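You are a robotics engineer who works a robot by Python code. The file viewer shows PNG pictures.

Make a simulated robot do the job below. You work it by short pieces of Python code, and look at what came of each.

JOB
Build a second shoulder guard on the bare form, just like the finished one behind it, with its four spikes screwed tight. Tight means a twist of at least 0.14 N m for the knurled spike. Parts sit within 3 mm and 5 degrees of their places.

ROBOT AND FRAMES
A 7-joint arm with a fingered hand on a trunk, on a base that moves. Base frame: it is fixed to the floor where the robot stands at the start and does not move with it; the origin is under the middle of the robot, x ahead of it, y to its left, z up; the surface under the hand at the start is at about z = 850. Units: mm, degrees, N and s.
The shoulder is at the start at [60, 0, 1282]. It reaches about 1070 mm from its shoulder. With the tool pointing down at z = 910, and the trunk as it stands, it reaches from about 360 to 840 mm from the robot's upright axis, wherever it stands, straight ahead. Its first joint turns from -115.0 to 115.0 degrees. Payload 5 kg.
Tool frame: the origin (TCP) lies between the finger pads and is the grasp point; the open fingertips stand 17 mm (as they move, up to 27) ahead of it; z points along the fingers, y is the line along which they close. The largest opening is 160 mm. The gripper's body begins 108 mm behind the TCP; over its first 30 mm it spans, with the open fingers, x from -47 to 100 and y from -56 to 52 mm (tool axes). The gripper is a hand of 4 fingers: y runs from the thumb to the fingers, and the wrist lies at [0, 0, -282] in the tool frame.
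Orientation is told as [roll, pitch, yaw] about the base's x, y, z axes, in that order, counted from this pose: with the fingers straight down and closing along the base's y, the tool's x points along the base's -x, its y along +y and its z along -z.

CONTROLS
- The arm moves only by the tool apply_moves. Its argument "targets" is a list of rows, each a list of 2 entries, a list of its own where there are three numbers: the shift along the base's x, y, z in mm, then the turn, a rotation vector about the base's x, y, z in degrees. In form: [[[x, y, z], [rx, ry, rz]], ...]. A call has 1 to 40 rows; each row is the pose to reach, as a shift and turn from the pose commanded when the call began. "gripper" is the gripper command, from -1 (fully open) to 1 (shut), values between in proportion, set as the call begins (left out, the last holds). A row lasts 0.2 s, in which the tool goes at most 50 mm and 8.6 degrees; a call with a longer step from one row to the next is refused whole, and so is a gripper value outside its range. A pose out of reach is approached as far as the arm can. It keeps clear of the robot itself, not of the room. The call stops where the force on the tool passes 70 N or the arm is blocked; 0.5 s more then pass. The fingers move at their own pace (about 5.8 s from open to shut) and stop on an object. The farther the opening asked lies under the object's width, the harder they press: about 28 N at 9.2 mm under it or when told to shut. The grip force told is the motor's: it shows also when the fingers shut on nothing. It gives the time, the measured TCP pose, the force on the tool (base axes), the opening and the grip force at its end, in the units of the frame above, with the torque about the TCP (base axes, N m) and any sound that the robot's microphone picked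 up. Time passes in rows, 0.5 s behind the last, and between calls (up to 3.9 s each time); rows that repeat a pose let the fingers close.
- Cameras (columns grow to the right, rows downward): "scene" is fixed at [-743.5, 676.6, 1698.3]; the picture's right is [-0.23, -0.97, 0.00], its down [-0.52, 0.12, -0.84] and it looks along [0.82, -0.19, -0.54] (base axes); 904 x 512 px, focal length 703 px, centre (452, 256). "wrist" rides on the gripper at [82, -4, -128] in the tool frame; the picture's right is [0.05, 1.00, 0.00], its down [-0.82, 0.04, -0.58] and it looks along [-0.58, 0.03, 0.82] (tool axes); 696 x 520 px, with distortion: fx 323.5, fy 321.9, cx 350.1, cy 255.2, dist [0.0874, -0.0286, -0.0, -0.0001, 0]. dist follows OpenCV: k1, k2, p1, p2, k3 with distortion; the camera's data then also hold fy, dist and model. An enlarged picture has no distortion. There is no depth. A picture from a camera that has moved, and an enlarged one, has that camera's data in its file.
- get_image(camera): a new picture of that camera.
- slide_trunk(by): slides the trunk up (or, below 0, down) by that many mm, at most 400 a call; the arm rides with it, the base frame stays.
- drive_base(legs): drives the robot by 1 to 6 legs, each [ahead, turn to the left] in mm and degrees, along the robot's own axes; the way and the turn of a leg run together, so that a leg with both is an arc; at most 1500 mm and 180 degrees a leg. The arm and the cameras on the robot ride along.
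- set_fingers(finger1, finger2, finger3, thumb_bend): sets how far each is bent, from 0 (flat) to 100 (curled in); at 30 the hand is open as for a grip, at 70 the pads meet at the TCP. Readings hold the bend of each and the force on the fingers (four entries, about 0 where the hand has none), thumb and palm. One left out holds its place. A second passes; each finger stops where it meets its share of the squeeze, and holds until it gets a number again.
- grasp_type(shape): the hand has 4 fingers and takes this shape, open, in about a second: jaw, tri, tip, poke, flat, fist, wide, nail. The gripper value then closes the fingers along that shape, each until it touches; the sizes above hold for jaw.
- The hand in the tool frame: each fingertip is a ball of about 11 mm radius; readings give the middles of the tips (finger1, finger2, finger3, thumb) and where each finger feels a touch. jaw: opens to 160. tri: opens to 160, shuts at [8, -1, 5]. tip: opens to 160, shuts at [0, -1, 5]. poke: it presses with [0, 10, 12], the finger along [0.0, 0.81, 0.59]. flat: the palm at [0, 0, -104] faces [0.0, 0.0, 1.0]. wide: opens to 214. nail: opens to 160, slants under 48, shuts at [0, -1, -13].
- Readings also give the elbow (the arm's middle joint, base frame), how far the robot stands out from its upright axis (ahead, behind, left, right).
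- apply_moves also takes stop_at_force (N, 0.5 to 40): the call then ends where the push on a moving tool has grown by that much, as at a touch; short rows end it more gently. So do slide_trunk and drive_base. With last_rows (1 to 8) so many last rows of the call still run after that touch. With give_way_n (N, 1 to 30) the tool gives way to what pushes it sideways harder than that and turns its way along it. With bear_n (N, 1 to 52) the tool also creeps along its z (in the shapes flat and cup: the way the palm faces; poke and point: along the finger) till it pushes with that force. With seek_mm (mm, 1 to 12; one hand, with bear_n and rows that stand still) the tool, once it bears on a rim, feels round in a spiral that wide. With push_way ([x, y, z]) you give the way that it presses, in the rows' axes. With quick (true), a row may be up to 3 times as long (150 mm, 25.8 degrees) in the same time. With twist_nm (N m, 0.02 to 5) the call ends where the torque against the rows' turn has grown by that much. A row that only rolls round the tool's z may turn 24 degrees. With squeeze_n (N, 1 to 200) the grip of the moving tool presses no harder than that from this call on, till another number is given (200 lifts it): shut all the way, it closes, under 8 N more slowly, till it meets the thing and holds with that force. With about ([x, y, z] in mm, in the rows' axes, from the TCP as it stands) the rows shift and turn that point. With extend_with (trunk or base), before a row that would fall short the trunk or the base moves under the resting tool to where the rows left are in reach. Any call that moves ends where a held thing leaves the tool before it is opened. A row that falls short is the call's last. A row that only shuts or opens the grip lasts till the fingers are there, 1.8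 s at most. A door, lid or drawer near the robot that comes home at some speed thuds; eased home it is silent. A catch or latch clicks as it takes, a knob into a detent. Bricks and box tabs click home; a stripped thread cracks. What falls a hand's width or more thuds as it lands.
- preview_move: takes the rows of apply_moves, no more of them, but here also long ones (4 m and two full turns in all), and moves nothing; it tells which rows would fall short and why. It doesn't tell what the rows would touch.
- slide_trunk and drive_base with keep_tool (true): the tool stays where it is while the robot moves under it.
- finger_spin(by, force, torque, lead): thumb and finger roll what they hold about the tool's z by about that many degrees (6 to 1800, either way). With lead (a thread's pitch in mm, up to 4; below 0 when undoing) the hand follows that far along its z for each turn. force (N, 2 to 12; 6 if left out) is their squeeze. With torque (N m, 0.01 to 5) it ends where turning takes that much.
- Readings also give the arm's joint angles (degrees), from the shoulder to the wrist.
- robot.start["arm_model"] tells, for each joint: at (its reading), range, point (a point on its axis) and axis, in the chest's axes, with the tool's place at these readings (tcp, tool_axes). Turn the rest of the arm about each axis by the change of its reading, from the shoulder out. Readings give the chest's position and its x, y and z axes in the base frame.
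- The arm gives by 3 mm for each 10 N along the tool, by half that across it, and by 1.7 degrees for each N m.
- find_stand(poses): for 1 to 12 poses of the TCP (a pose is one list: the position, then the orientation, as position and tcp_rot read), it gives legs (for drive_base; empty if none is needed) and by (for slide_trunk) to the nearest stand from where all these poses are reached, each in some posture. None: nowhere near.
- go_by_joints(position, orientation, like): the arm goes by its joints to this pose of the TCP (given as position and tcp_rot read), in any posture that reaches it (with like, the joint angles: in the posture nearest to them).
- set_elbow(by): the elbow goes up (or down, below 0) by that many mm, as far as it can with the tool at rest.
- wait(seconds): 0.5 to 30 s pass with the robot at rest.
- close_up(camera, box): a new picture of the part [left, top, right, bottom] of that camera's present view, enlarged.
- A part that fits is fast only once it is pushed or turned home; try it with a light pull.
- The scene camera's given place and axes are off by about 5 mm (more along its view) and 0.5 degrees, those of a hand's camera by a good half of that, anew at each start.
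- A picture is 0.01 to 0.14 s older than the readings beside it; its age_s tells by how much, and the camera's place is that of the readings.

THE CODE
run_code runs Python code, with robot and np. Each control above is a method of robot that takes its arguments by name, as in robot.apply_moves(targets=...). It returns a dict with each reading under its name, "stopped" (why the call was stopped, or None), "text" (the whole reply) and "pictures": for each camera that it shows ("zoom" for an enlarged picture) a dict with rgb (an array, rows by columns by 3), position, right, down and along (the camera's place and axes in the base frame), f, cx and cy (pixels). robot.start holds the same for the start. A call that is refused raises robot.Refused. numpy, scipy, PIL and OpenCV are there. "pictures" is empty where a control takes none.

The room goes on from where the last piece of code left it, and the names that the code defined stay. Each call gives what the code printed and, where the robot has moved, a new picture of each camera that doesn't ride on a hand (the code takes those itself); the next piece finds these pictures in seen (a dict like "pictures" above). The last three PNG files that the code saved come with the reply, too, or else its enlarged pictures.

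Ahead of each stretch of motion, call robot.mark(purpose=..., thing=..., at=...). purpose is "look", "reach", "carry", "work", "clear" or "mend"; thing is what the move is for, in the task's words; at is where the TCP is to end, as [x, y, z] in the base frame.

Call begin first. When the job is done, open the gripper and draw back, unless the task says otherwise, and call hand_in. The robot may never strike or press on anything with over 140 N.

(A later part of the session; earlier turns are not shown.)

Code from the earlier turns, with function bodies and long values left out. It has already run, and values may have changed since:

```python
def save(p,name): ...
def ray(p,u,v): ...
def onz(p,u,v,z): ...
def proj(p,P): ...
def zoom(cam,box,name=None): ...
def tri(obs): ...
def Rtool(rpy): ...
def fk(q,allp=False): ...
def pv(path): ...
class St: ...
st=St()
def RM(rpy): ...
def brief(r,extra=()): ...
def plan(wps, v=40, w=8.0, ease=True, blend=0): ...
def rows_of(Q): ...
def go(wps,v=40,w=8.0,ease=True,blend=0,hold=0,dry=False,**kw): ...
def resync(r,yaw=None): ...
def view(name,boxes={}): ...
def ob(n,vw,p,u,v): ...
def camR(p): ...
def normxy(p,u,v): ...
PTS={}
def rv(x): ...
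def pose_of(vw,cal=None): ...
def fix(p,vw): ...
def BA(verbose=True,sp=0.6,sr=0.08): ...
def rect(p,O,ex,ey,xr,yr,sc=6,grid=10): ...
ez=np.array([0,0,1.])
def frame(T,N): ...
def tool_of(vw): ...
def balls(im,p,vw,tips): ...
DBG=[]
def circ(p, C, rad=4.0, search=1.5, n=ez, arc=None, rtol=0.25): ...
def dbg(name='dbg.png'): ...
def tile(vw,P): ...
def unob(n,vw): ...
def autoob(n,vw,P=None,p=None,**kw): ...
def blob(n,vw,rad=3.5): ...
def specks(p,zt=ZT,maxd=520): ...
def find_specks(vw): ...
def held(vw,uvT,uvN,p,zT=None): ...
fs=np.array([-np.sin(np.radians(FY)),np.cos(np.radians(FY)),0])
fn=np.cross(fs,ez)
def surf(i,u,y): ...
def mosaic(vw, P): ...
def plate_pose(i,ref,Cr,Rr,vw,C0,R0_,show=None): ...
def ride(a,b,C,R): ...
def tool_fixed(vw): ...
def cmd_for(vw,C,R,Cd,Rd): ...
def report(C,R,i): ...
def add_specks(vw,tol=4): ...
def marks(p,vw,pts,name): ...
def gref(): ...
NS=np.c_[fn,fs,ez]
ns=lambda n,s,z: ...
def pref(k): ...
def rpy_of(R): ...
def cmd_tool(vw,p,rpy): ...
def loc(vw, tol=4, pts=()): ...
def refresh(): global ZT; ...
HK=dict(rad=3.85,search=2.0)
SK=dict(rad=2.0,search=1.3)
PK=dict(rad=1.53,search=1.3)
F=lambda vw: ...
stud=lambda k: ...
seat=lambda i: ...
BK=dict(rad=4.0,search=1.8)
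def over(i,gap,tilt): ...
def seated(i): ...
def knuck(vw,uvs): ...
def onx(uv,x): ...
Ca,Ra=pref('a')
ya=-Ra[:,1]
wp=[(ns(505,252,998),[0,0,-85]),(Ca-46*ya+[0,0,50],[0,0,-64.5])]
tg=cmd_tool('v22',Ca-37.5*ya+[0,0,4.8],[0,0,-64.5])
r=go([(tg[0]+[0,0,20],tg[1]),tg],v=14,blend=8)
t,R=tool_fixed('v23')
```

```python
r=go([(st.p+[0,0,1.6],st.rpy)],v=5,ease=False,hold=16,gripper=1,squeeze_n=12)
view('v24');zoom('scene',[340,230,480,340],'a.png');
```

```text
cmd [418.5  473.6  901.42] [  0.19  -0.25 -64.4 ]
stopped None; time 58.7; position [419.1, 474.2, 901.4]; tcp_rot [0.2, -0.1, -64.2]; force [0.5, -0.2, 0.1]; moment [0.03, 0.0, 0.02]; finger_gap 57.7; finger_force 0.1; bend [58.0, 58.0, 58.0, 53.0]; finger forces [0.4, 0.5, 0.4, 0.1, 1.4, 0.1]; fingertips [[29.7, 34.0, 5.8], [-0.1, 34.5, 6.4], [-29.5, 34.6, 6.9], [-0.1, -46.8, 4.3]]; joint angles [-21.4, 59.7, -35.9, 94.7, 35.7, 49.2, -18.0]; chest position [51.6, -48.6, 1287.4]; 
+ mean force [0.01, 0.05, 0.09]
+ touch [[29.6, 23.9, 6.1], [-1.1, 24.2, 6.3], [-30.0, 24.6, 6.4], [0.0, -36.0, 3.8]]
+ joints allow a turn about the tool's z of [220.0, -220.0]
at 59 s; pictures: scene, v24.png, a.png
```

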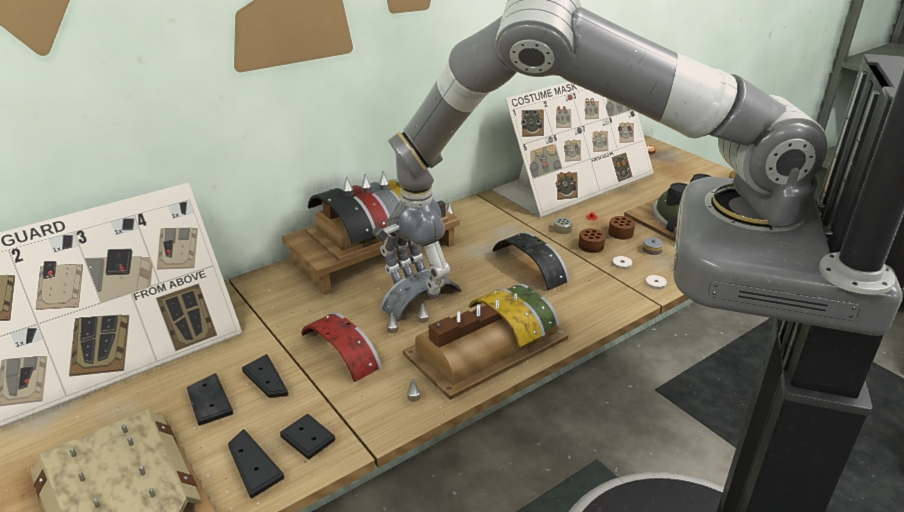

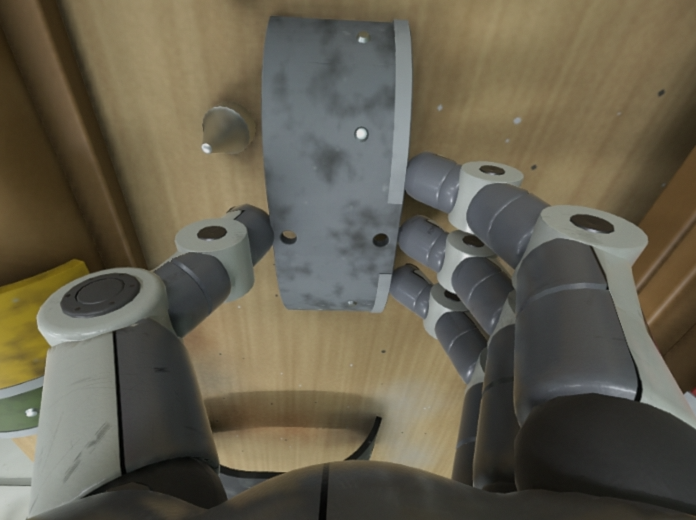

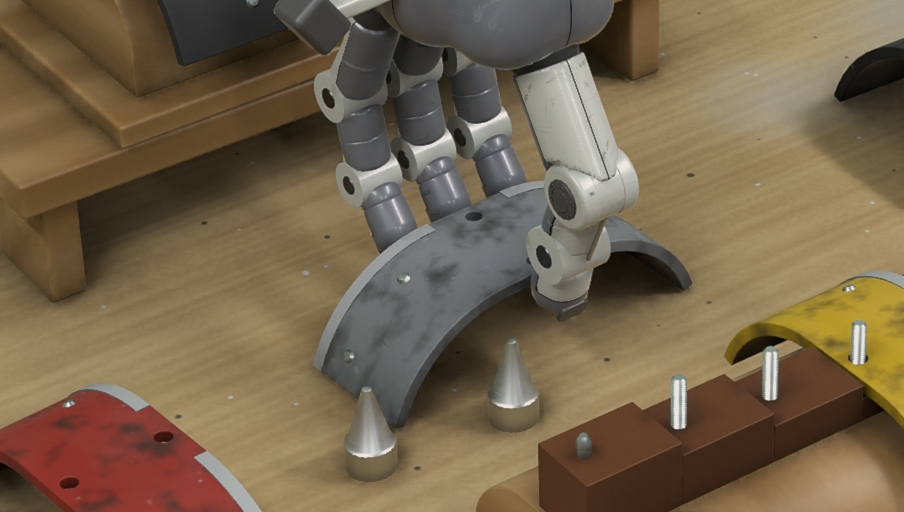

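```python
r=robot.wait(seconds=0.5);st.last=r;brief(r)
view('v25');loc('v25')
C25,R25=plate_pose(2,'v23',Ca,Ra,'v25',Ca-(36.4-np.mean([r['touch'][1][1],r['touch'][3][1]]))*ya,Ra,'a.png')
t,R=tool_fixed('v25');print('in hand',R.T@(C25-t))
```

```text
stopped None; time 59.2; position [419.0, 474.2, 901.3]; tcp_rot [0.2, -0.1, -64.2]; force [1.0, -0.1, 0.0]; moment [0.0, 0.0, 0.0]; finger_gap 56.5; finger_force 11.8; bend [59.0, 59.0, 59.0, 53.0]; finger forces [2.7, 3.0, 2.9, 0.0, 8.8, 0.0]; fingertips [[30.5, 32.7, 5.8], [0.8, 32.6, 6.2], [-29.5, 34.6, 6.9], [0.0, -45.8, 3.8]]; joint angles [-21.4, 59.7, -35.9, 94.7, 35.7, 49.2, -18.0]; chest position [51.6, -48.5, 1287.4]; 
+ mean force [-0.13, -0.12, 0.16]
+ touch [[29.7, 24.0, 5.8], [-0.2, 24.7, 5.4], [-30.6, 24.8, 5.9], [0.0, -35.3, 3.5]]
v25 n 19 med 0.12 corr [-0.32 -0.29 -0.73  0.09 -0.01 -0.04] tool n,s,z [571.72 270.2  900.38] [  0.19  -0.07 -64.28]
patches 470 median res 0.99 C [415.08 469.82 896.15] rpy [  1.25   0.12 116.09]
in hand [-0.23 -5.81  4.21]
at 59 s; pictures: scene, v25.png, a.png
```

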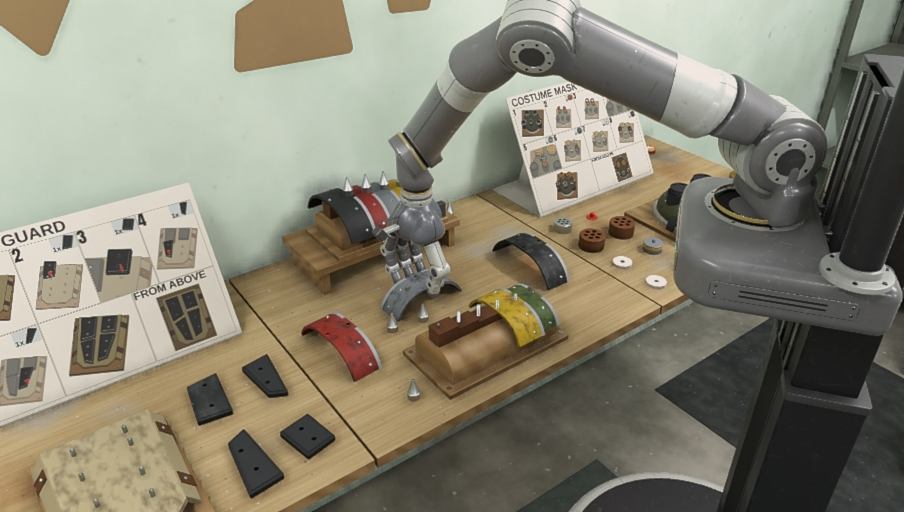

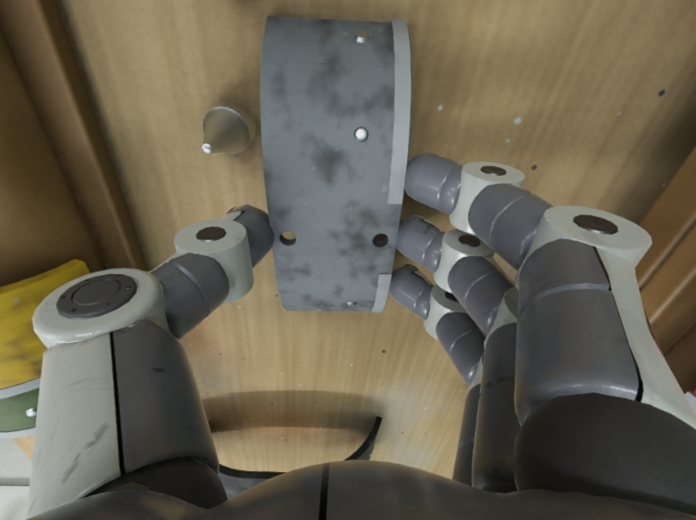

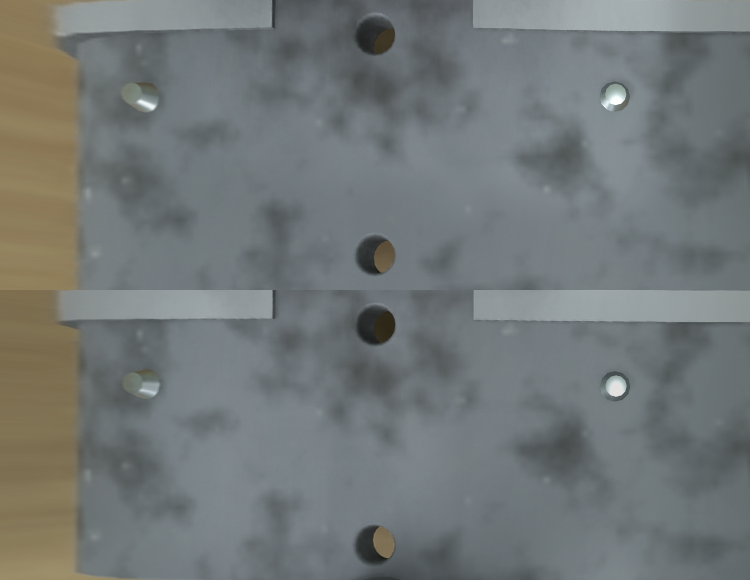

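```python
def ref_from_holes(vw,C,R,z):
    out=[]
    for y in (-22,22):
        P=C+y*R[:,1];p=tile(vw,P);P=onz(p,*proj(p,P)[0],z);uv,_=circ(p,P,**HK);out.append(onz(p,*uv,z))
    Cn,ex,ey,yaw=frame(*out);print('ref',Cn,yaw,np.linalg.norm(out[0]-out[1]));return Cn,np.c_[ex,ey,ez]
REF={2:('v25',*ref_from_holes('v25',C25,R25,Ca[2]))};dbg()
tg=cmd_for('v25',*REF[2][1:],*over(2,6,5));print(tg)
robot.mark(purpose='carry',thing='grey plate',at=[float(x) for x in tg[0]-[0,0,13]])
up=st.p+[0,0,75];top=tg[0].copy();top[2]=1025
wp=[(up,st.rpy),(ns(480,258,1030),[-2,0,-125]),(top,tg[1]),tg]
go(wp,v=28,blend=35,dry=True)
r=go(wp,v=28,w=7.5,blend=35,hold=1)
```

```text
ref [415.24 469.56 895.69] 117.14808992482835 44.137239205635844
(array([241.62, 375.65, 970.09]), array([  -4.81,   -0.38, -158.54]))
17 every row is in reach
fingertips at the last pose, as now bent (base frame): [[282.0, 357.0, 960.0], [254.0, 346.0, 960.0], [226.0, 334.0, 960.0], [225.0, 419.0, 969.0]]
cmd [241.62 375.65 970.09] [  -4.81   -0.38 -158.54]
stopped None; time 63.3; position [242.8, 375.1, 969.3]; tcp_rot [-5.2, -0.5, -158.4]; force [-0.7, -0.2, 0.2]; moment [-0.04, -0.01, -0.03]; finger_gap 56.2; finger_force 11.8; bend [59.0, 59.0, 59.0, 53.0]; finger forces [3.7, 3.5, 3.6, 0.0, 10.8, 0.0]; fingertips [[30.5, 32.7, 5.8], [0.8, 32.6, 6.2], [-29.8, 33.2, 5.8], [-0.6, -45.2, 3.9]]; joint angles [-59.1, 51.9, -61.8, 131.7, 63.9, 56.9, 52.6]; chest position [51.4, -48.6, 1287.4]; 
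+ touch [[29.7, 24.6, 6.1], [0.0, 24.1, 5.7], [-29.8, 25.3, 6.1], [0.5, -36.2, 3.6]]
+ joints allow a turn about the tool's z of [130.0, -350.0]
at 63 s; pictures: scene, dbg.png
```

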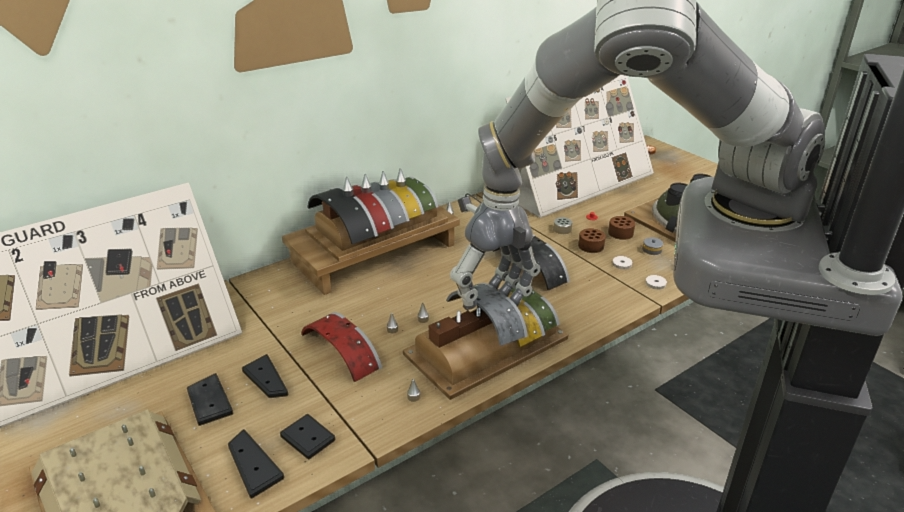

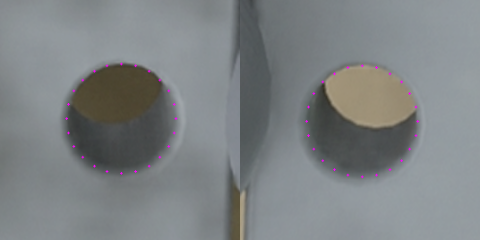

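```python
view('v26');loc('v26',pts=[(PTS['pinH'],PK),(PTS['bLf'],BK),(PTS['bHf'],BK)]);dbg()
C26,R26=plate_pose(2,*REF[2],'v26',*ride('v25','v26',*REF[2][1:]));report(C26,R26,2)
p=zoom('scene',[440,265,550,330]);marks(p,'S',dict(T=C26-22*R26[:,1],N=C26+22*R26[:,1]),'a.png')
```

```text
v26 n 11 med 0.18 corr [ 0.16 -0.47 -0.06 -0.07  0.01 -0.08] tool n,s,z [370.31 250.28 968.25] [  -5.04   -0.56 -158.44]
patches 460 median res 0.51 C [239.94 380.73 964.39] rpy [ 5.43  0.48 23.  ]
hole 2 off n,s: -0.40 0.92 bottom over top 7.6, over seat 24.5
hole 3 off n,s: -0.30 0.71 bottom over top 5.7, over seat 28.6
T 472.3 224.1; N 322.2 275.6;
at 63 s; pictures: v26.png, dbg.png, a.png
```

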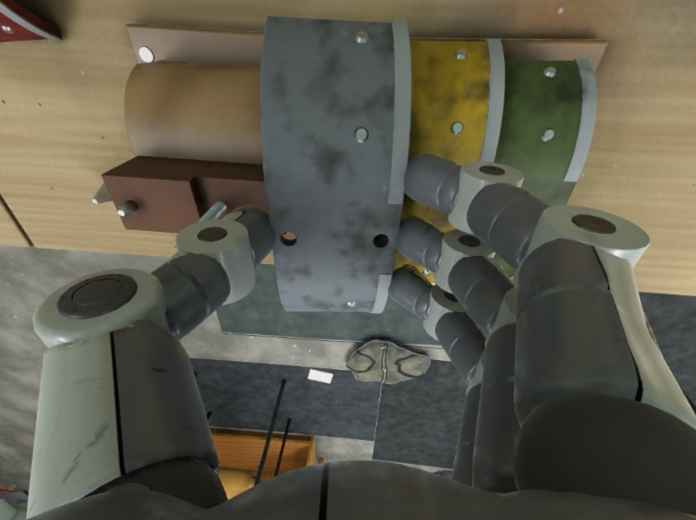

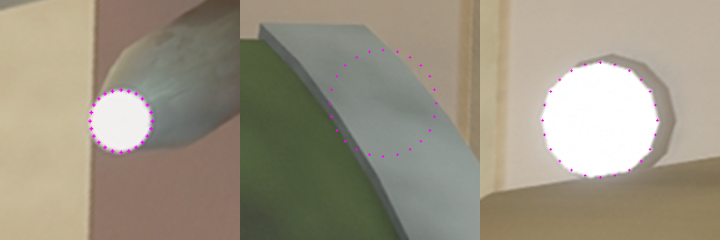

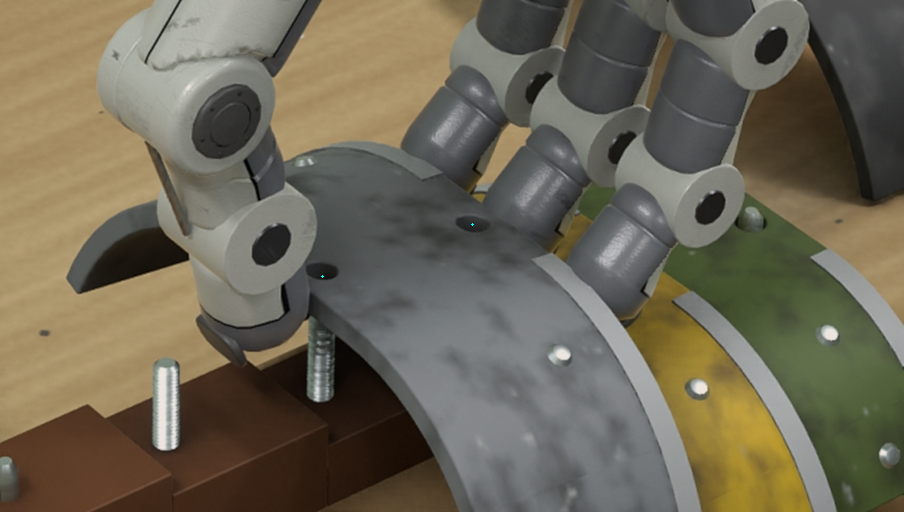

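```python
d=-0.8*fs+0.1*fn
r=go([(st.p+d+[0,0,-3],st.rpy),(st.p+d+[0,0,-11.5],st.rpy)],v=2,ease=False,stop_at_force=4)
view('v27');zoom('wrist',[250,170,430,305],'b.png');
```

```text
cmd [242.03 374.96 958.59] [  -4.81   -0.38 -158.54]
stopped None; time 65.0; position [242.3, 375.6, 957.0]; tcp_rot [-5.1, -0.5, -158.4]; force [0.7, -1.0, 0.5]; moment [-0.04, -0.02, 0.01]; finger_gap 56.2; finger_force 12.0; bend [59.0, 59.0, 59.0, 53.0]; finger forces [4.2, 3.4, 3.8, 0.0, 10.3, 0.0]; fingertips [[30.0, 32.0, 6.0], [0.8, 32.6, 6.2], [-29.8, 33.2, 5.8], [-0.6, -45.9, 3.6]]; joint angles [-58.1, 53.0, -60.2, 131.5, 66.1, 56.3, 51.4]; chest position [51.6, -48.7, 1287.3]; 
+ touch [[29.7, 24.6, 6.5], [-0.2, 23.4, 6.6], [-30.0, 24.7, 5.7], [-0.5, -36.2, 4.7]]
+ joints allow a turn about the tool's z of [130.0, -350.0]
at 65 s; pictures: scene, v27.png, b.png
```

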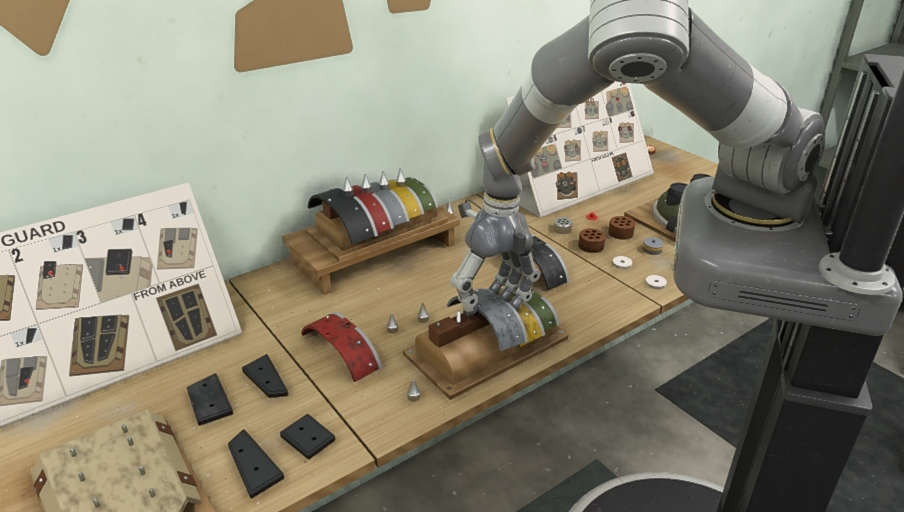

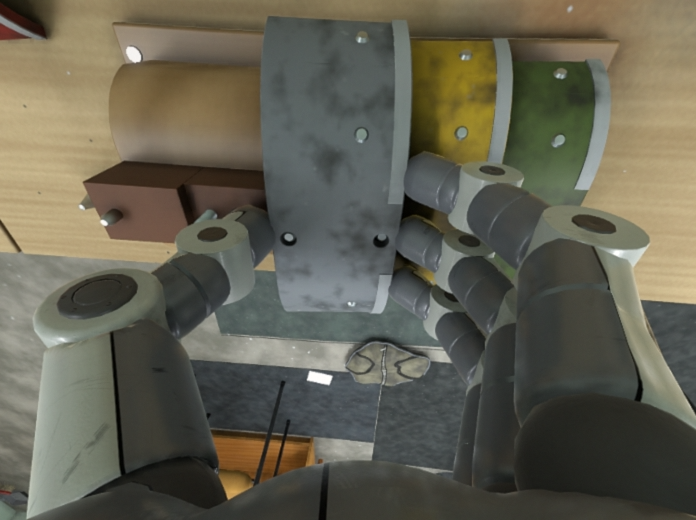

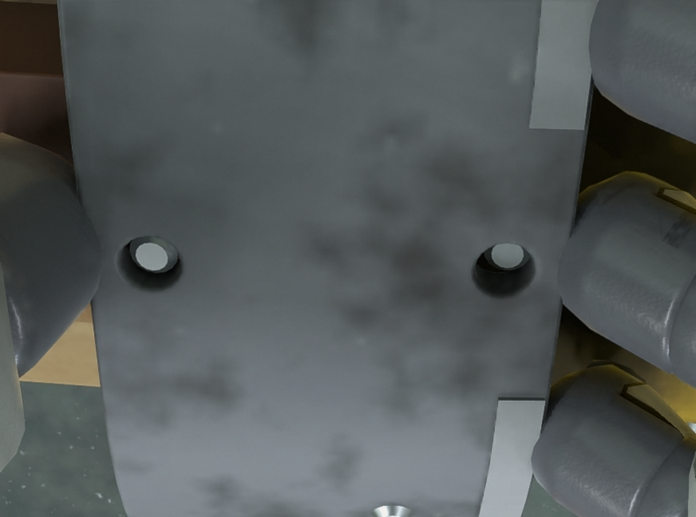

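```python
robot.mark(purpose='clear',thing='grey plate',at=[242,375,1000])
r=robot.set_fingers(finger1=56,finger2=56,finger3=56,thumb_bend=50.5);st.last=r;brief(r)
view('v28');zoom('wrist',[250,170,430,305],'b.png');zoom('scene',[440,275,550,340],'a.png');
```

```text
stopped None; time 66.0; position [242.1, 375.9, 956.9]; tcp_rot [-5.2, -0.5, -158.4]; force [-0.2, 0.0, 0.8]; moment [0.02, 0.01, 0.03]; finger_gap 81.3; finger_force 0.1; bend [56.0, 56.0, 56.0, 50.0]; finger forces [0.0, 0.0, 0.0, 0.0, 0.0, 0.0]; fingertips [[30.2, 38.2, 5.9], [0.6, 37.5, 6.0], [-29.9, 37.8, 6.7], [0.1, -52.7, 3.8]]; joint angles [-58.1, 53.0, -60.2, 131.5, 66.2, 56.3, 51.3]; chest position [51.5, -48.6, 1287.3]; 
+ mean force [0.2, -0.68, -0.01]
at 66 s; pictures: scene, v28.png, b.png, a.png
```

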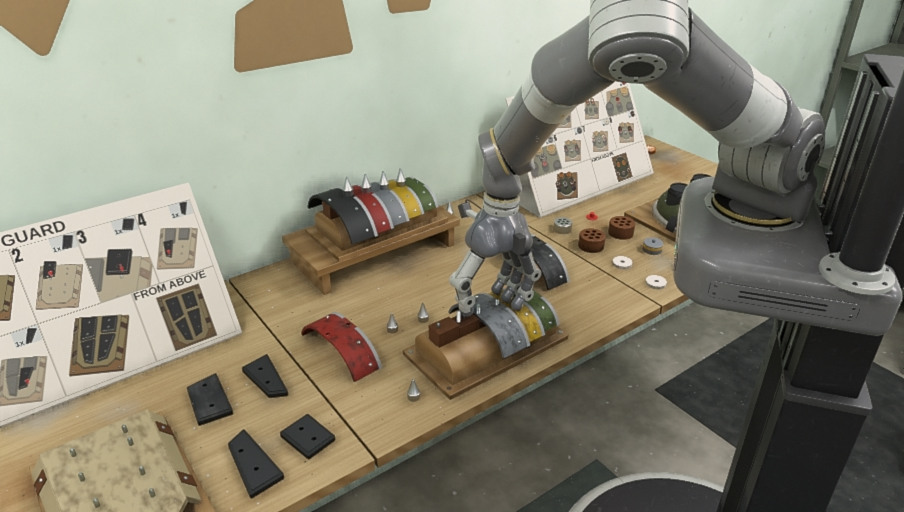

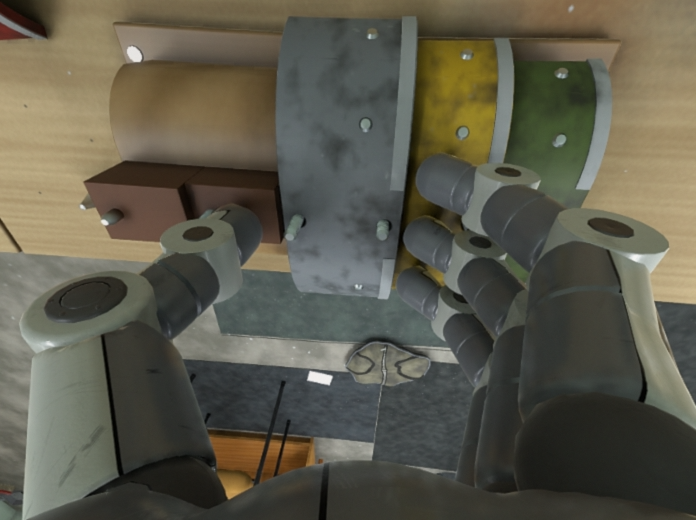

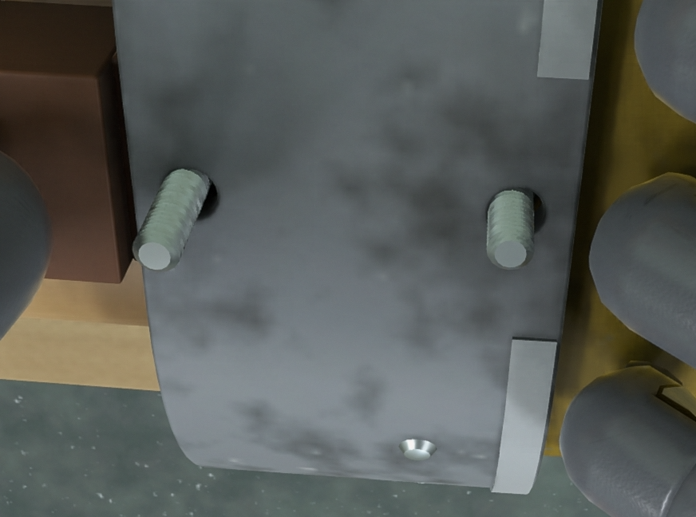

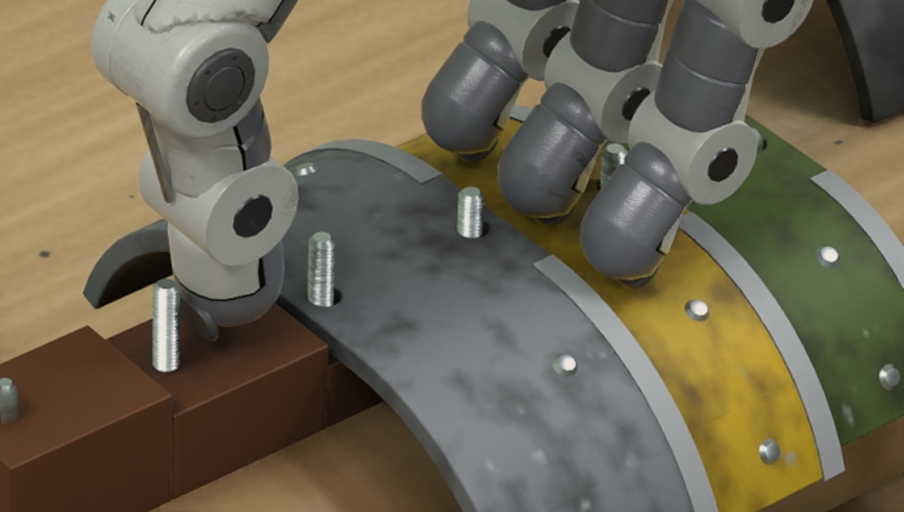

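```python
view('v28');loc('v28',pts=[(PTS['pinH'],PK),(PTS['s3'],SK),(PTS['s2'],SK),(PTS['bHf'],BK)]);DBG.clear()
C_,R_=plate_pose(2,*REF[2],'v28',*seated(2));report(C_,R_,2)
assert abs(C_[2]-seated(2)[0][2])<1.5
r=go([(st.p+[0,0,42],st.rpy)],v=25)
Cr,Rr=pref('r');yr=frame(PTS['rT'],PTS['rN'])[3]-180;print(Cr,yr)
robot.mark(purpose='reach',thing='red plate',at=[float(x) for x in Cr+[0,0,5]])
wp=[(ns(490,445,1000),[0,0,yr]),(Cr+[0,0,48],[0,0,yr])]
r=go(wp,v=35,blend=40,gripper=-0.08)
```

```text
v28 n 10 med 0.08 corr [-0.06  0.03  0.41 -0.03  0.04 -0.11] tool n,s,z [369.54 250.44 956.88] [  -5.07   -0.59 -158.38]
patches 454 median res 0.66 C [240.03 379.47 937.66] rpy [-1.08  0.15 24.19]
hole 2 off n,s: -0.31 -0.69 bottom over top -16.6, over seat 0.2
hole 3 off n,s: -1.16 -0.72 bottom over top -23.6, over seat -0.6
cmd [ 242.03  374.96 1000.59] [  -4.81   -0.38 -158.54]
stopped None; time 67.2; position [241.9, 373.2, 999.5]; tcp_rot [-5.2, -0.5, -158.4]; force [-1.1, 0.4, -0.8]; moment [-0.02, -0.02, -0.02]; finger_gap 81.2; finger_force 0.0; bend [56.0, 56.0, 56.0, 50.0]; finger forces [0.0, 0.1, 0.0, 0.0, 0.1, 0.1]; fingertips [[30.2, 38.2, 5.9], [0.6, 37.5, 6.0], [-29.9, 37.8, 6.7], [0.1, -52.7, 3.8]]; joint angles [-61.8, 48.2, -66.0, 132.2, 57.8, 58.0, 55.8]; chest position [51.6, -48.6, 1287.3]; 
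+ joints allow a turn about the tool's z of [150.0, -340.0]
[291.16 648.95 900.91] -151.7843893754002
cmd [291.16 648.95 948.91] [   0.      0.   -151.78]
stopped None; time 69.9; position [292.5, 650.3, 950.2]; tcp_rot [0.0, 0.1, -151.9]; force [0.3, 0.0, 0.1]; moment [0.01, 0.0, 0.0]; finger_gap 84.8; finger_force 0.1; bend [49.0, 48.0, 49.0, 49.0]; finger forces [0.0, 0.1, 0.0, 0.0, 0.0, 0.0]; fingertips [[29.7, 53.0, 5.4], [0.1, 53.6, 5.8], [-30.0, 52.7, 5.2], [0.2, -54.8, 3.7]]; joint angles [-42.4, 74.6, -57.9, 70.5, 40.4, 78.8, 80.9]; chest position [51.4, -48.6, 1286.9]; 
+ joints allow a turn about the tool's z of [110.0, -300.0]
at 70 s; pictures: scene, v28.png
```

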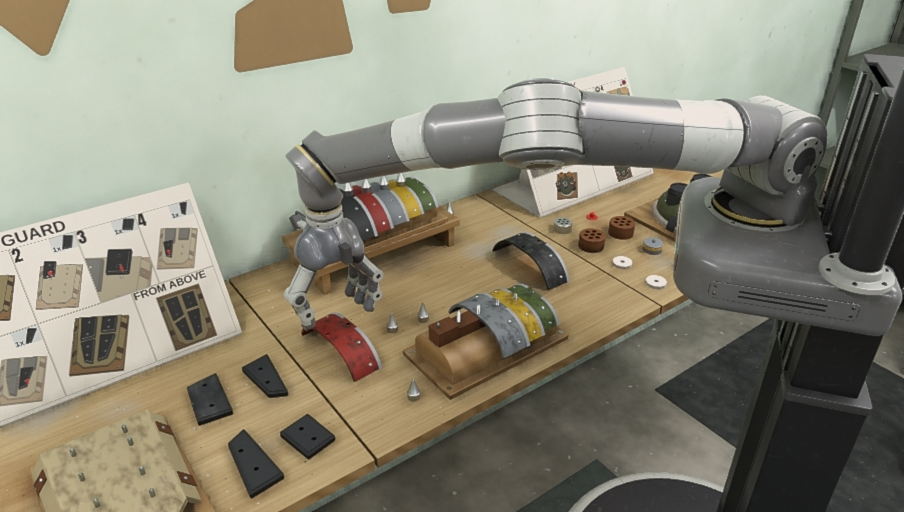

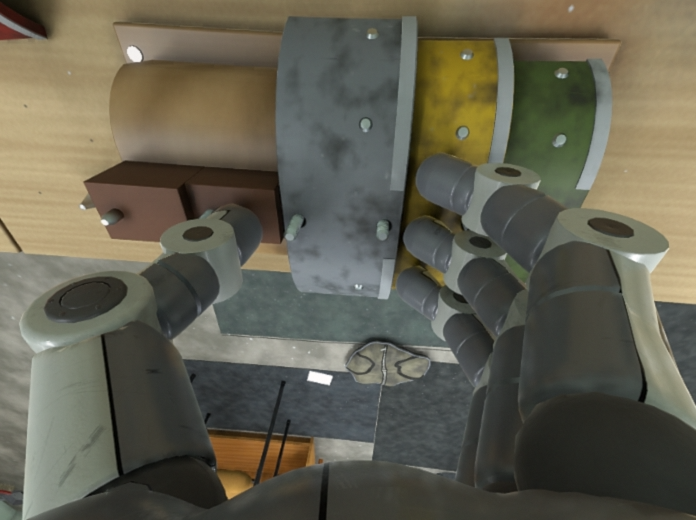

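```python
view('v29');loc('v29');Cr2,Rr2=ref_from_holes('v29',Cr,Rr,Cr[2]);dbg();print(Cr2-Cr)
t,R=tool_fixed('v29');print(R.T@(Cr2-t))
```

```text
v29 n 20 med 0.25 corr [ 1.1   0.1  -0.84 -0.06  0.   -0.12] tool n,s,z [524.47 483.62 948.86] [   0.07   -0.   -151.94]
ref [291.16 648.99 900.91] 28.33084424586858 43.96572055335686
[0.   0.04 0.  ]
[-2.4   0.26 47.95]
at 70 s; pictures: v29.png, dbg.png
```

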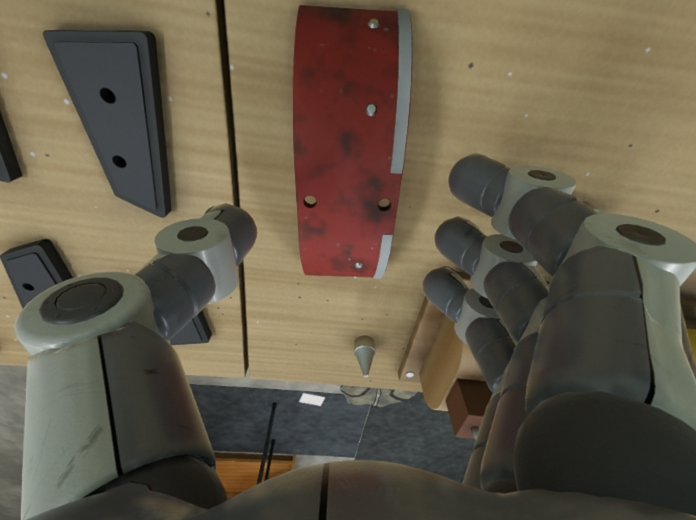

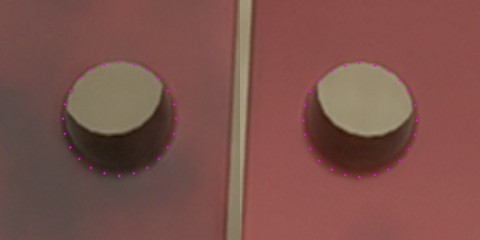

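```python
tg=cmd_tool('v29',Cr+[0,0,5.3],[0,0,yr])
r=go([tg],v=18,hold=1)
view('v30');loc('v30',pts=[(PTS['rT'],HK),(PTS['rN'],HK)]);DBG.clear()
REF[3]=('v30',*ref_from_holes('v30',Cr,Rr,Cr[2]));dbg()
t,R=tool_fixed('v30');L=R.T@(REF[3][1]-t);print(L)
assert abs(L[0])<3 and abs(L[1])<4 and abs(L[2]-5)<3
r=go([(st.p+[0,0,5.0-L[2]],st.rpy)],v=5,ease=False,hold=6,gripper=1,squeeze_n=12)
```

```text
cmd [289.18 647.49 906.26] [  -0.07    0.   -151.62]
stopped None; time 71.1; position [290.8, 647.6, 905.9]; tcp_rot [-0.1, 0.2, -151.9]; force [0.1, -0.4, -0.3]; moment [0.04, 0.03, -0.01]; finger_gap 84.8; finger_force 0.1; bend [49.0, 48.0, 49.0, 49.0]; finger forces [0.0, 0.0, 0.1, 0.1, 0.1, 0.1]; fingertips [[29.7, 53.0, 5.4], [0.1, 53.6, 5.8], [-30.0, 52.7, 5.2], [0.2, -54.8, 3.7]]; joint angles [-42.2, 78.5, -57.0, 70.0, 44.6, 75.6, 81.1]; chest position [51.5, -48.4, 1287.3]; 
+ joints allow a turn about the tool's z of [100.0, -300.0]
v30 n 15 med 0.19 corr [ 0.06 -1.64  0.03  0.06 -0.   -0.07] tool n,s,z [521.91 482.3  905.74] [  -0.07    0.13 -151.95]
ref [291.16 648.97 900.91] 28.289942068385795 43.937180844505626
[ 0.24 -0.75  4.83]
cmd [289.18 647.49 906.43] [  -0.07    0.   -151.62]
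stopped None; time 74.0; position [290.6, 647.6, 906.1]; tcp_rot [-0.1, 0.2, -151.9]; force [0.2, -0.4, 0.6]; moment [-0.01, 0.0, -0.06]; finger_gap 54.8; finger_force 11.7; bend [56.0, 56.0, 56.0, 56.0]; finger forces [3.8, 3.8, 3.8, 0.0, 11.5, 0.0]; fingertips [[30.0, 37.9, 6.5], [0.4, 37.7, 7.1], [-30.2, 37.9, 6.2], [0.5, -40.3, 3.9]]; joint angles [-42.2, 78.4, -57.0, 70.0, 44.6, 75.6, 81.1]; chest position [51.5, -48.5, 1287.3]; 
+ mean force [-0.01, -0.22, 0.12]
+ touch [[30.8, 28.9, 6.3], [-0.2, 29.7, 6.7], [-29.9, 29.4, 5.4], [0.9, -31.5, 3.9]]
+ joints allow a turn about the tool's z of [100.0, -300.0]
at 74 s; pictures: scene, v30.png, dbg.png
```

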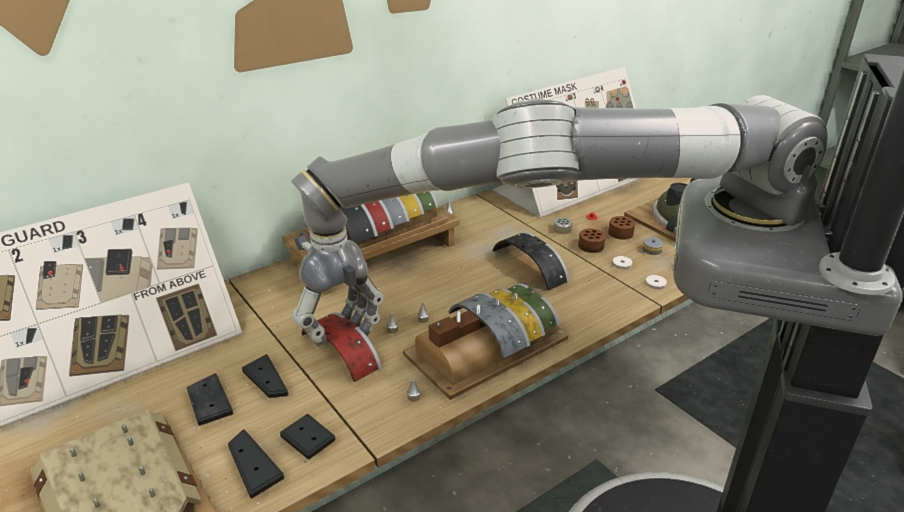

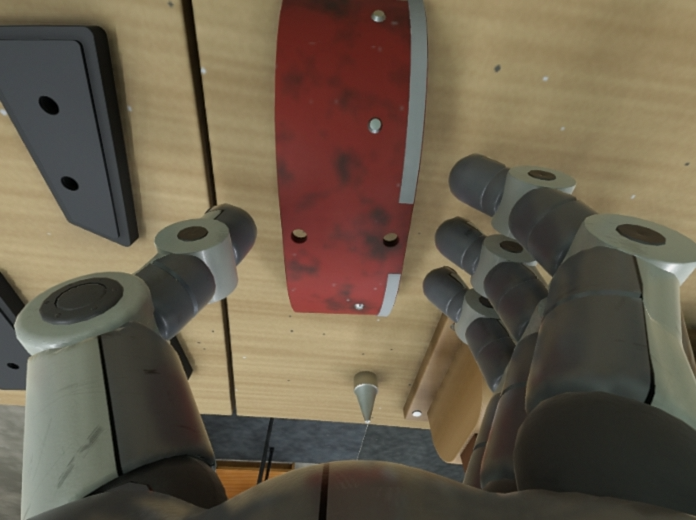

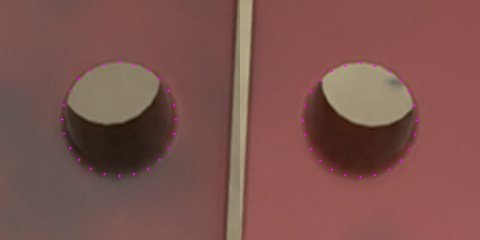

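```python
view('v31');loc('v31')
C31,R31=plate_pose(3,*REF[3],'v31',*REF[3][1:])
tg=cmd_for('v31',C31,R31,*over(3,6,5));print(tg)
robot.mark(purpose='carry',thing='red plate',at=[float(x) for x in tg[0]-[0,0,13]])
top=tg[0].copy();top[2]=1035
wp=[(st.p+[0,0,70],st.rpy),(ns(470,410,1038),[-2,0,-154]),(top,tg[1]),tg]
go(wp,v=30,blend=35,dry=True)
r=go(wp,v=30,w=7.5,blend=35,hold=1)
```

```text
v31 n 13 med 0.16 corr [-0.03 -2.01 -0.15  0.06  0.   -0.06] tool n,s,z [521.48 482.02 905.75] [  -0.09    0.14 -151.95]
patches 479 median res 0.46 C [291.2  648.77 901.  ] rpy [ 0.4   0.06 28.05]
(array([221.37, 419.01, 976.55]), array([  -4.67,    0.09, -156.7 ]))
14 every row is in reach
fingertips at the last pose, as now bent (base frame): [[264.0, 397.0, 966.0], [237.0, 385.0, 965.0], [209.0, 373.0, 966.0], [206.0, 457.0, 975.0]]
cmd [221.37 419.01 976.55] [  -4.67    0.09 -156.7 ]
stopped None; time 77.4; position [222.0, 421.2, 974.9]; tcp_rot [-4.7, 0.0, -156.5]; force [0.8, 0.5, -0.4]; moment [0.01, -0.01, 0.01]; finger_gap 54.7; finger_force 11.9; bend [56.0, 56.0, 56.0, 56.0]; finger forces [3.8, 3.8, 3.8, 0.0, 11.5, 0.0]; fingertips [[30.0, 37.9, 6.5], [0.4, 37.7, 7.1], [-30.2, 37.9, 6.2], [0.5, -40.3, 3.9]]; joint angles [-62.4, 53.0, -61.6, 125.9, 60.2, 58.0, 60.2]; chest position [52.4, -48.4, 1287.1]; 
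+ touch [[30.4, 29.4, 7.8], [0.5, 29.8, 7.7], [-30.2, 28.9, 6.4], [-0.3, -31.5, 3.2]]
+ joints allow a turn about the tool's z of [130.0, -350.0]
at 77 s; pictures: scene, v31.png
```

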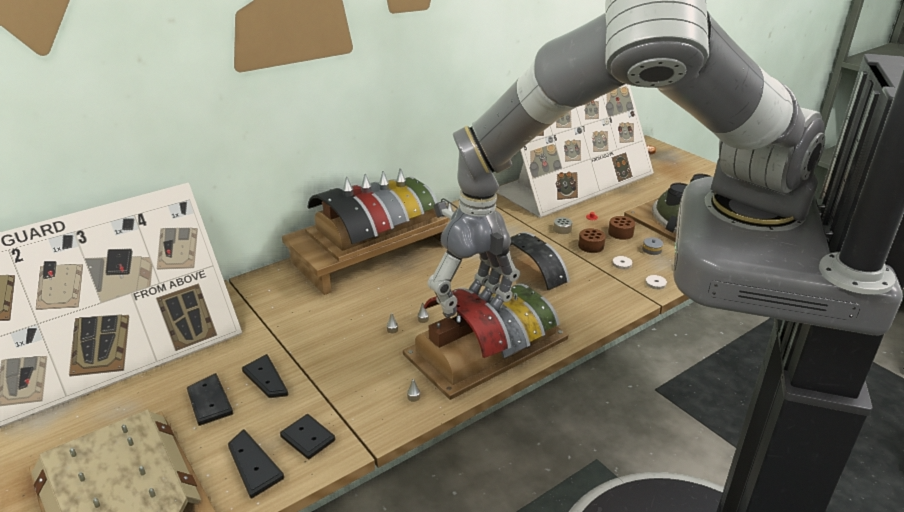

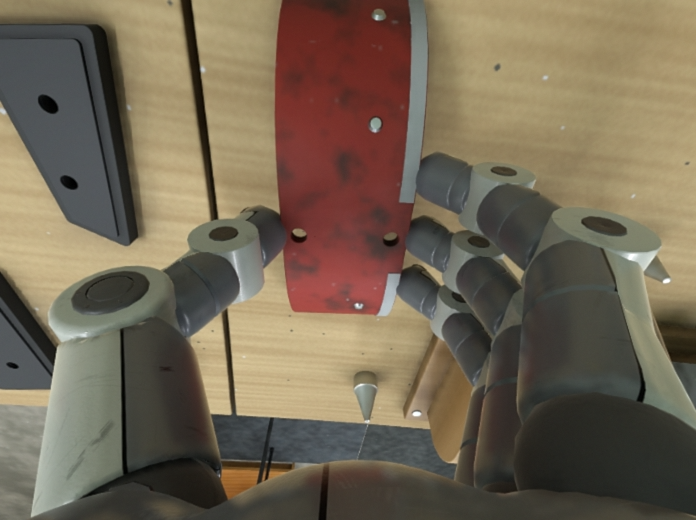

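```python
view('v32');loc('v32',pts=[(PTS['bHf'],BK)]);dbg()
C32,R32=plate_pose(3,*REF[3],'v32',*ride('v31','v32',C31,R31));report(C32,R32,3)
p=zoom('scene',[420,265,530,330]);marks(p,'S',dict(T=C32-22*R32[:,1],N=C32+22*R32[:,1]),'a.png')
```

```text
v32 n 11 med 0.17 corr [ 0.66 -0.31 -0.37  0.03  0.01 -0.07] tool n,s,z [369.88 300.31 974.74] [  -4.82   -0.01 -156.63]
patches 463 median res 0.63 C [222.81 422.54 970.03] rpy [ 5.28  0.26 23.38]
hole 3 off n,s: 0.40 2.08 bottom over top 7.2, over seat 24.0
hole 4 off n,s: 0.12 1.90 bottom over top 4.9, over seat 28.0
T 473.1 270.7; N 317.7 325.3;
at 77 s; pictures: v32.png, dbg.png, a.png
```

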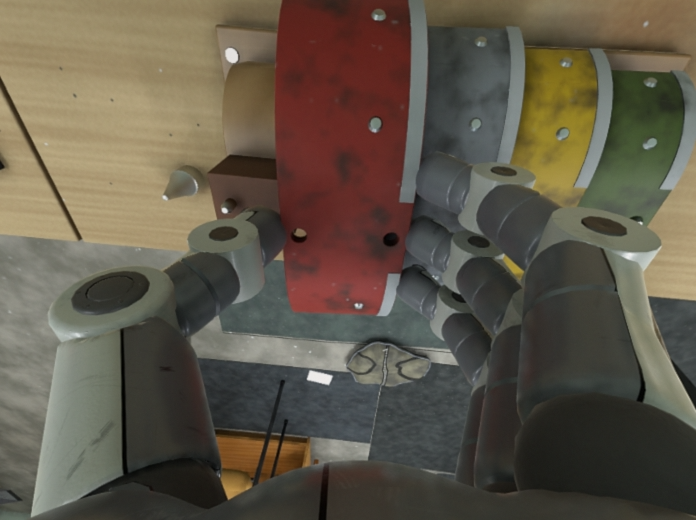

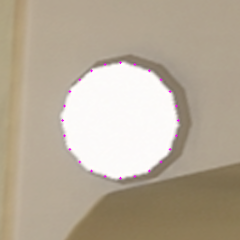

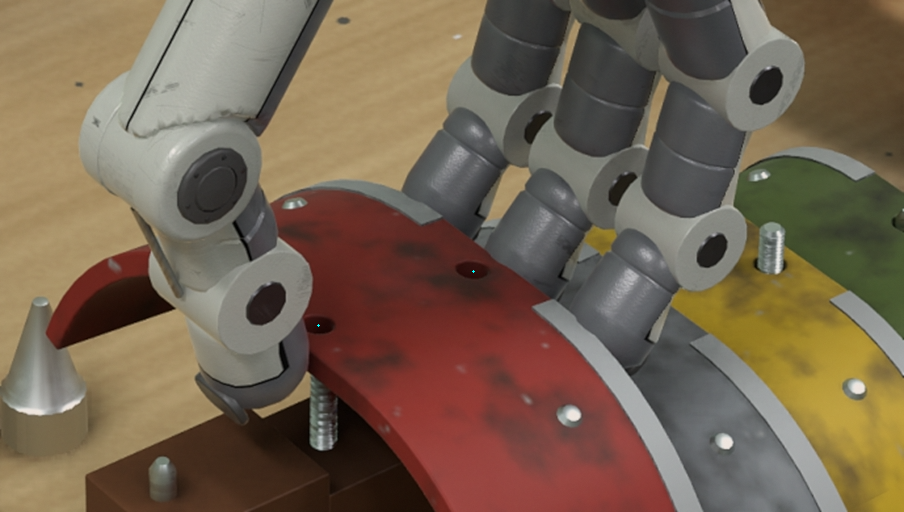

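```python
a=st.rpy+[0,0,-0.3]
r=go([(st.p-2.5*fs+0.1*fn+[0,0,-2.5],a),(st.p-2.8*fs+0.5*fn+[0,0,-11.5],a)],v=2,ease=False,stop_at_force=4)
view('v33');zoom('wrist',[255,170,435,305],'b.png');
```

```text
cmd [224.4 418.4 969.7] [  -4.8    0.  -157. ]
stopped stopped in row 7: the force on the tool changed by as much as was asked; the commanded pose now lies on the row's line, as far along as the tool got; time 79.2; position [224.4, 418.4, 969.7]; tcp_rot [-4.8, 0.0, -157.0]; force [0.1, 1.5, 1.4]; moment [0.05, -0.04, 0.0]; finger_gap 54.7; finger_force 12.2; bend [56.0, 56.0, 56.0, 56.0]; finger forces [3.8, 3.7, 3.7, 0.0, 12.0, 0.0]; fingertips [[30.0, 37.9, 6.5], [0.4, 37.7, 7.1], [-30.2, 37.9, 6.2], [0.5, -40.3, 3.9]]; joint angles [-61.8, 53.4, -60.9, 126.4, 61.5, 57.4, 59.6]; chest position [52.4, -48.4, 1287.0]; 
+ touch [[29.9, 29.1, 6.2], [0.0, 29.4, 6.2], [-30.4, 28.3, 6.4], [-0.8, -30.7, 3.7]]
+ joints allow a turn about the tool's z of [130.0, -350.0]
+ stopped in row 7 the force on the tool changed by as much as was asked; the commanded pose now lies on the row's line, as far along as the tool got
at 79 s; pictures: scene, v33.png, b.png
```

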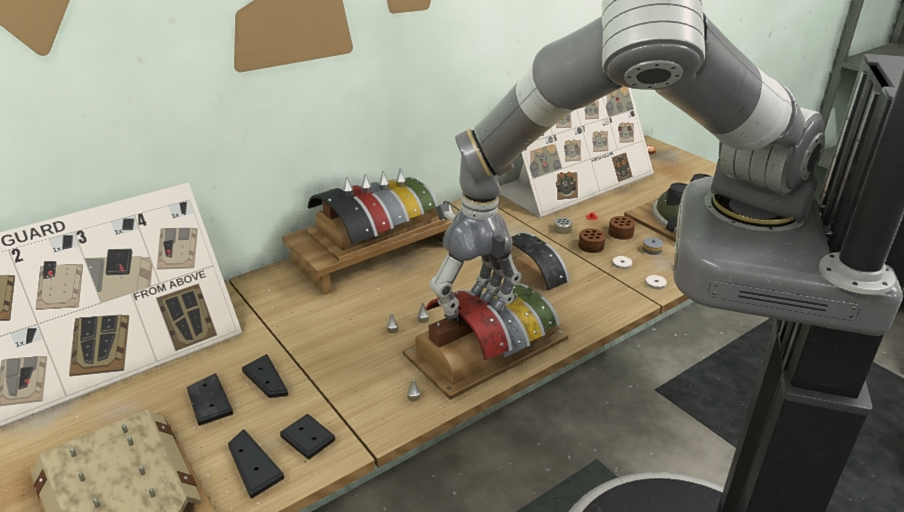

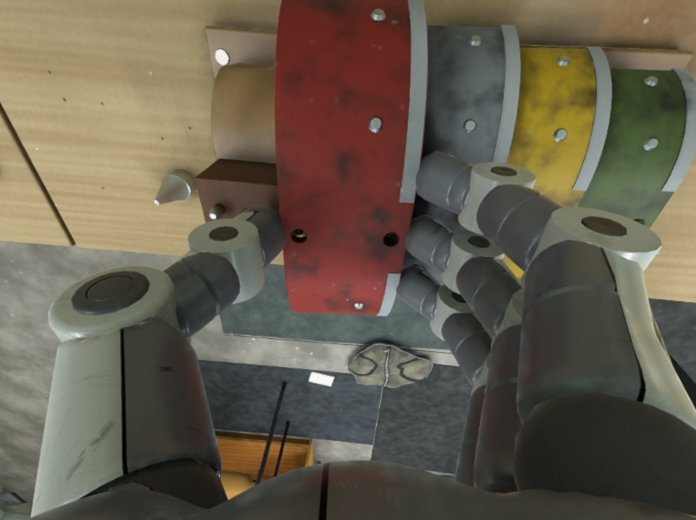

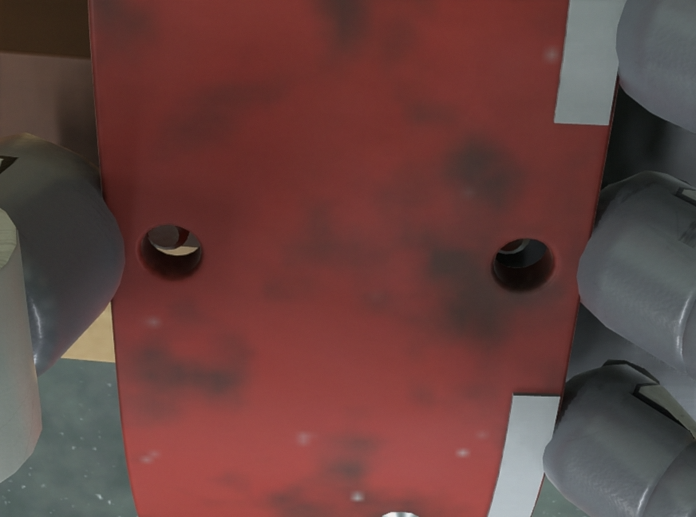

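```python
view('v33');loc('v33',pts=[(PTS['bHf'],BK),(PTS['pinH'],PK)]);DBG.clear()
C33,R33=plate_pose(3,*REF[3],'v33',*ride('v32','v33',C32,R32));report(C33,R33,3)
```

```text
v33 n 11 med 0.13 corr [ 0.26 -0.44  1.02  0.1   0.06 -0.09] tool n,s,z [370.04 296.68 968.77] [  -4.86   -0.04 -157.14]
patches 453 median res 0.62 C [224.43 419.23 964.22] rpy [ 5.52  0.28 22.87]
hole 3 off n,s: 0.40 -1.58 bottom over top 1.3, over seat 18.1
hole 4 off n,s: 0.51 -1.78 bottom over top -0.8, over seat 22.3
at 79 s; pictures: v33.png
```

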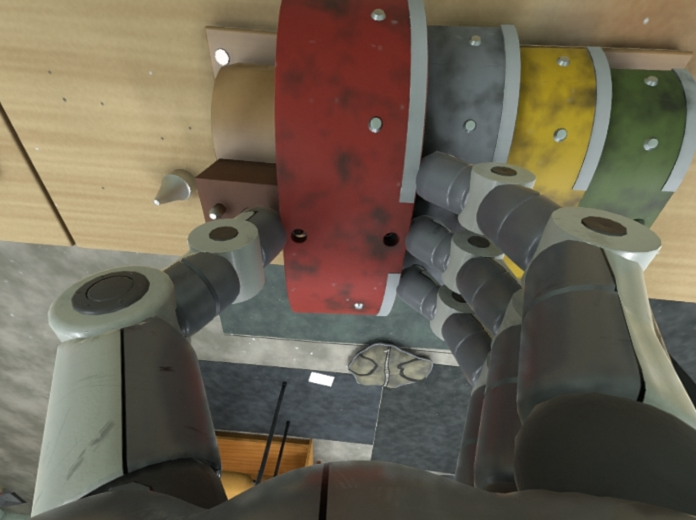

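```python
d=1.6*fs-0.3*fn
r=go([(st.p+d,st.rpy),(st.p+d+[0,0,-6],st.rpy)],v=1.6,ease=False,stop_at_force=4)
view('v34');zoom('wrist',[255,170,435,305],'b.png');
```

```text
cmd [223.5  419.75 963.7 ] [  -4.8    0.  -157. ]
stopped None; time 80.6; position [222.7, 420.2, 963.6]; tcp_rot [-4.7, 0.0, -157.0]; force [1.0, 0.3, 0.2]; moment [0.03, 0.01, 0.03]; finger_gap 54.7; finger_force 12.0; bend [56.0, 56.0, 56.0, 56.0]; finger forces [3.9, 3.9, 3.9, 0.0, 11.6, 0.0]; fingertips [[30.0, 37.9, 6.5], [0.4, 37.7, 7.1], [-30.2, 37.9, 6.2], [0.5, -40.3, 3.9]]; joint angles [-61.6, 54.1, -60.2, 126.2, 62.5, 57.1, 59.5]; chest position [52.5, -48.3, 1287.1]; 
+ touch [[29.7, 29.1, 7.0], [-0.4, 28.3, 7.1], [-29.8, 29.1, 6.3], [0.1, -30.8, 4.3]]
+ joints allow a turn about the tool's z of [130.0, -350.0]
at 81 s; pictures: scene, v34.png, b.png
```

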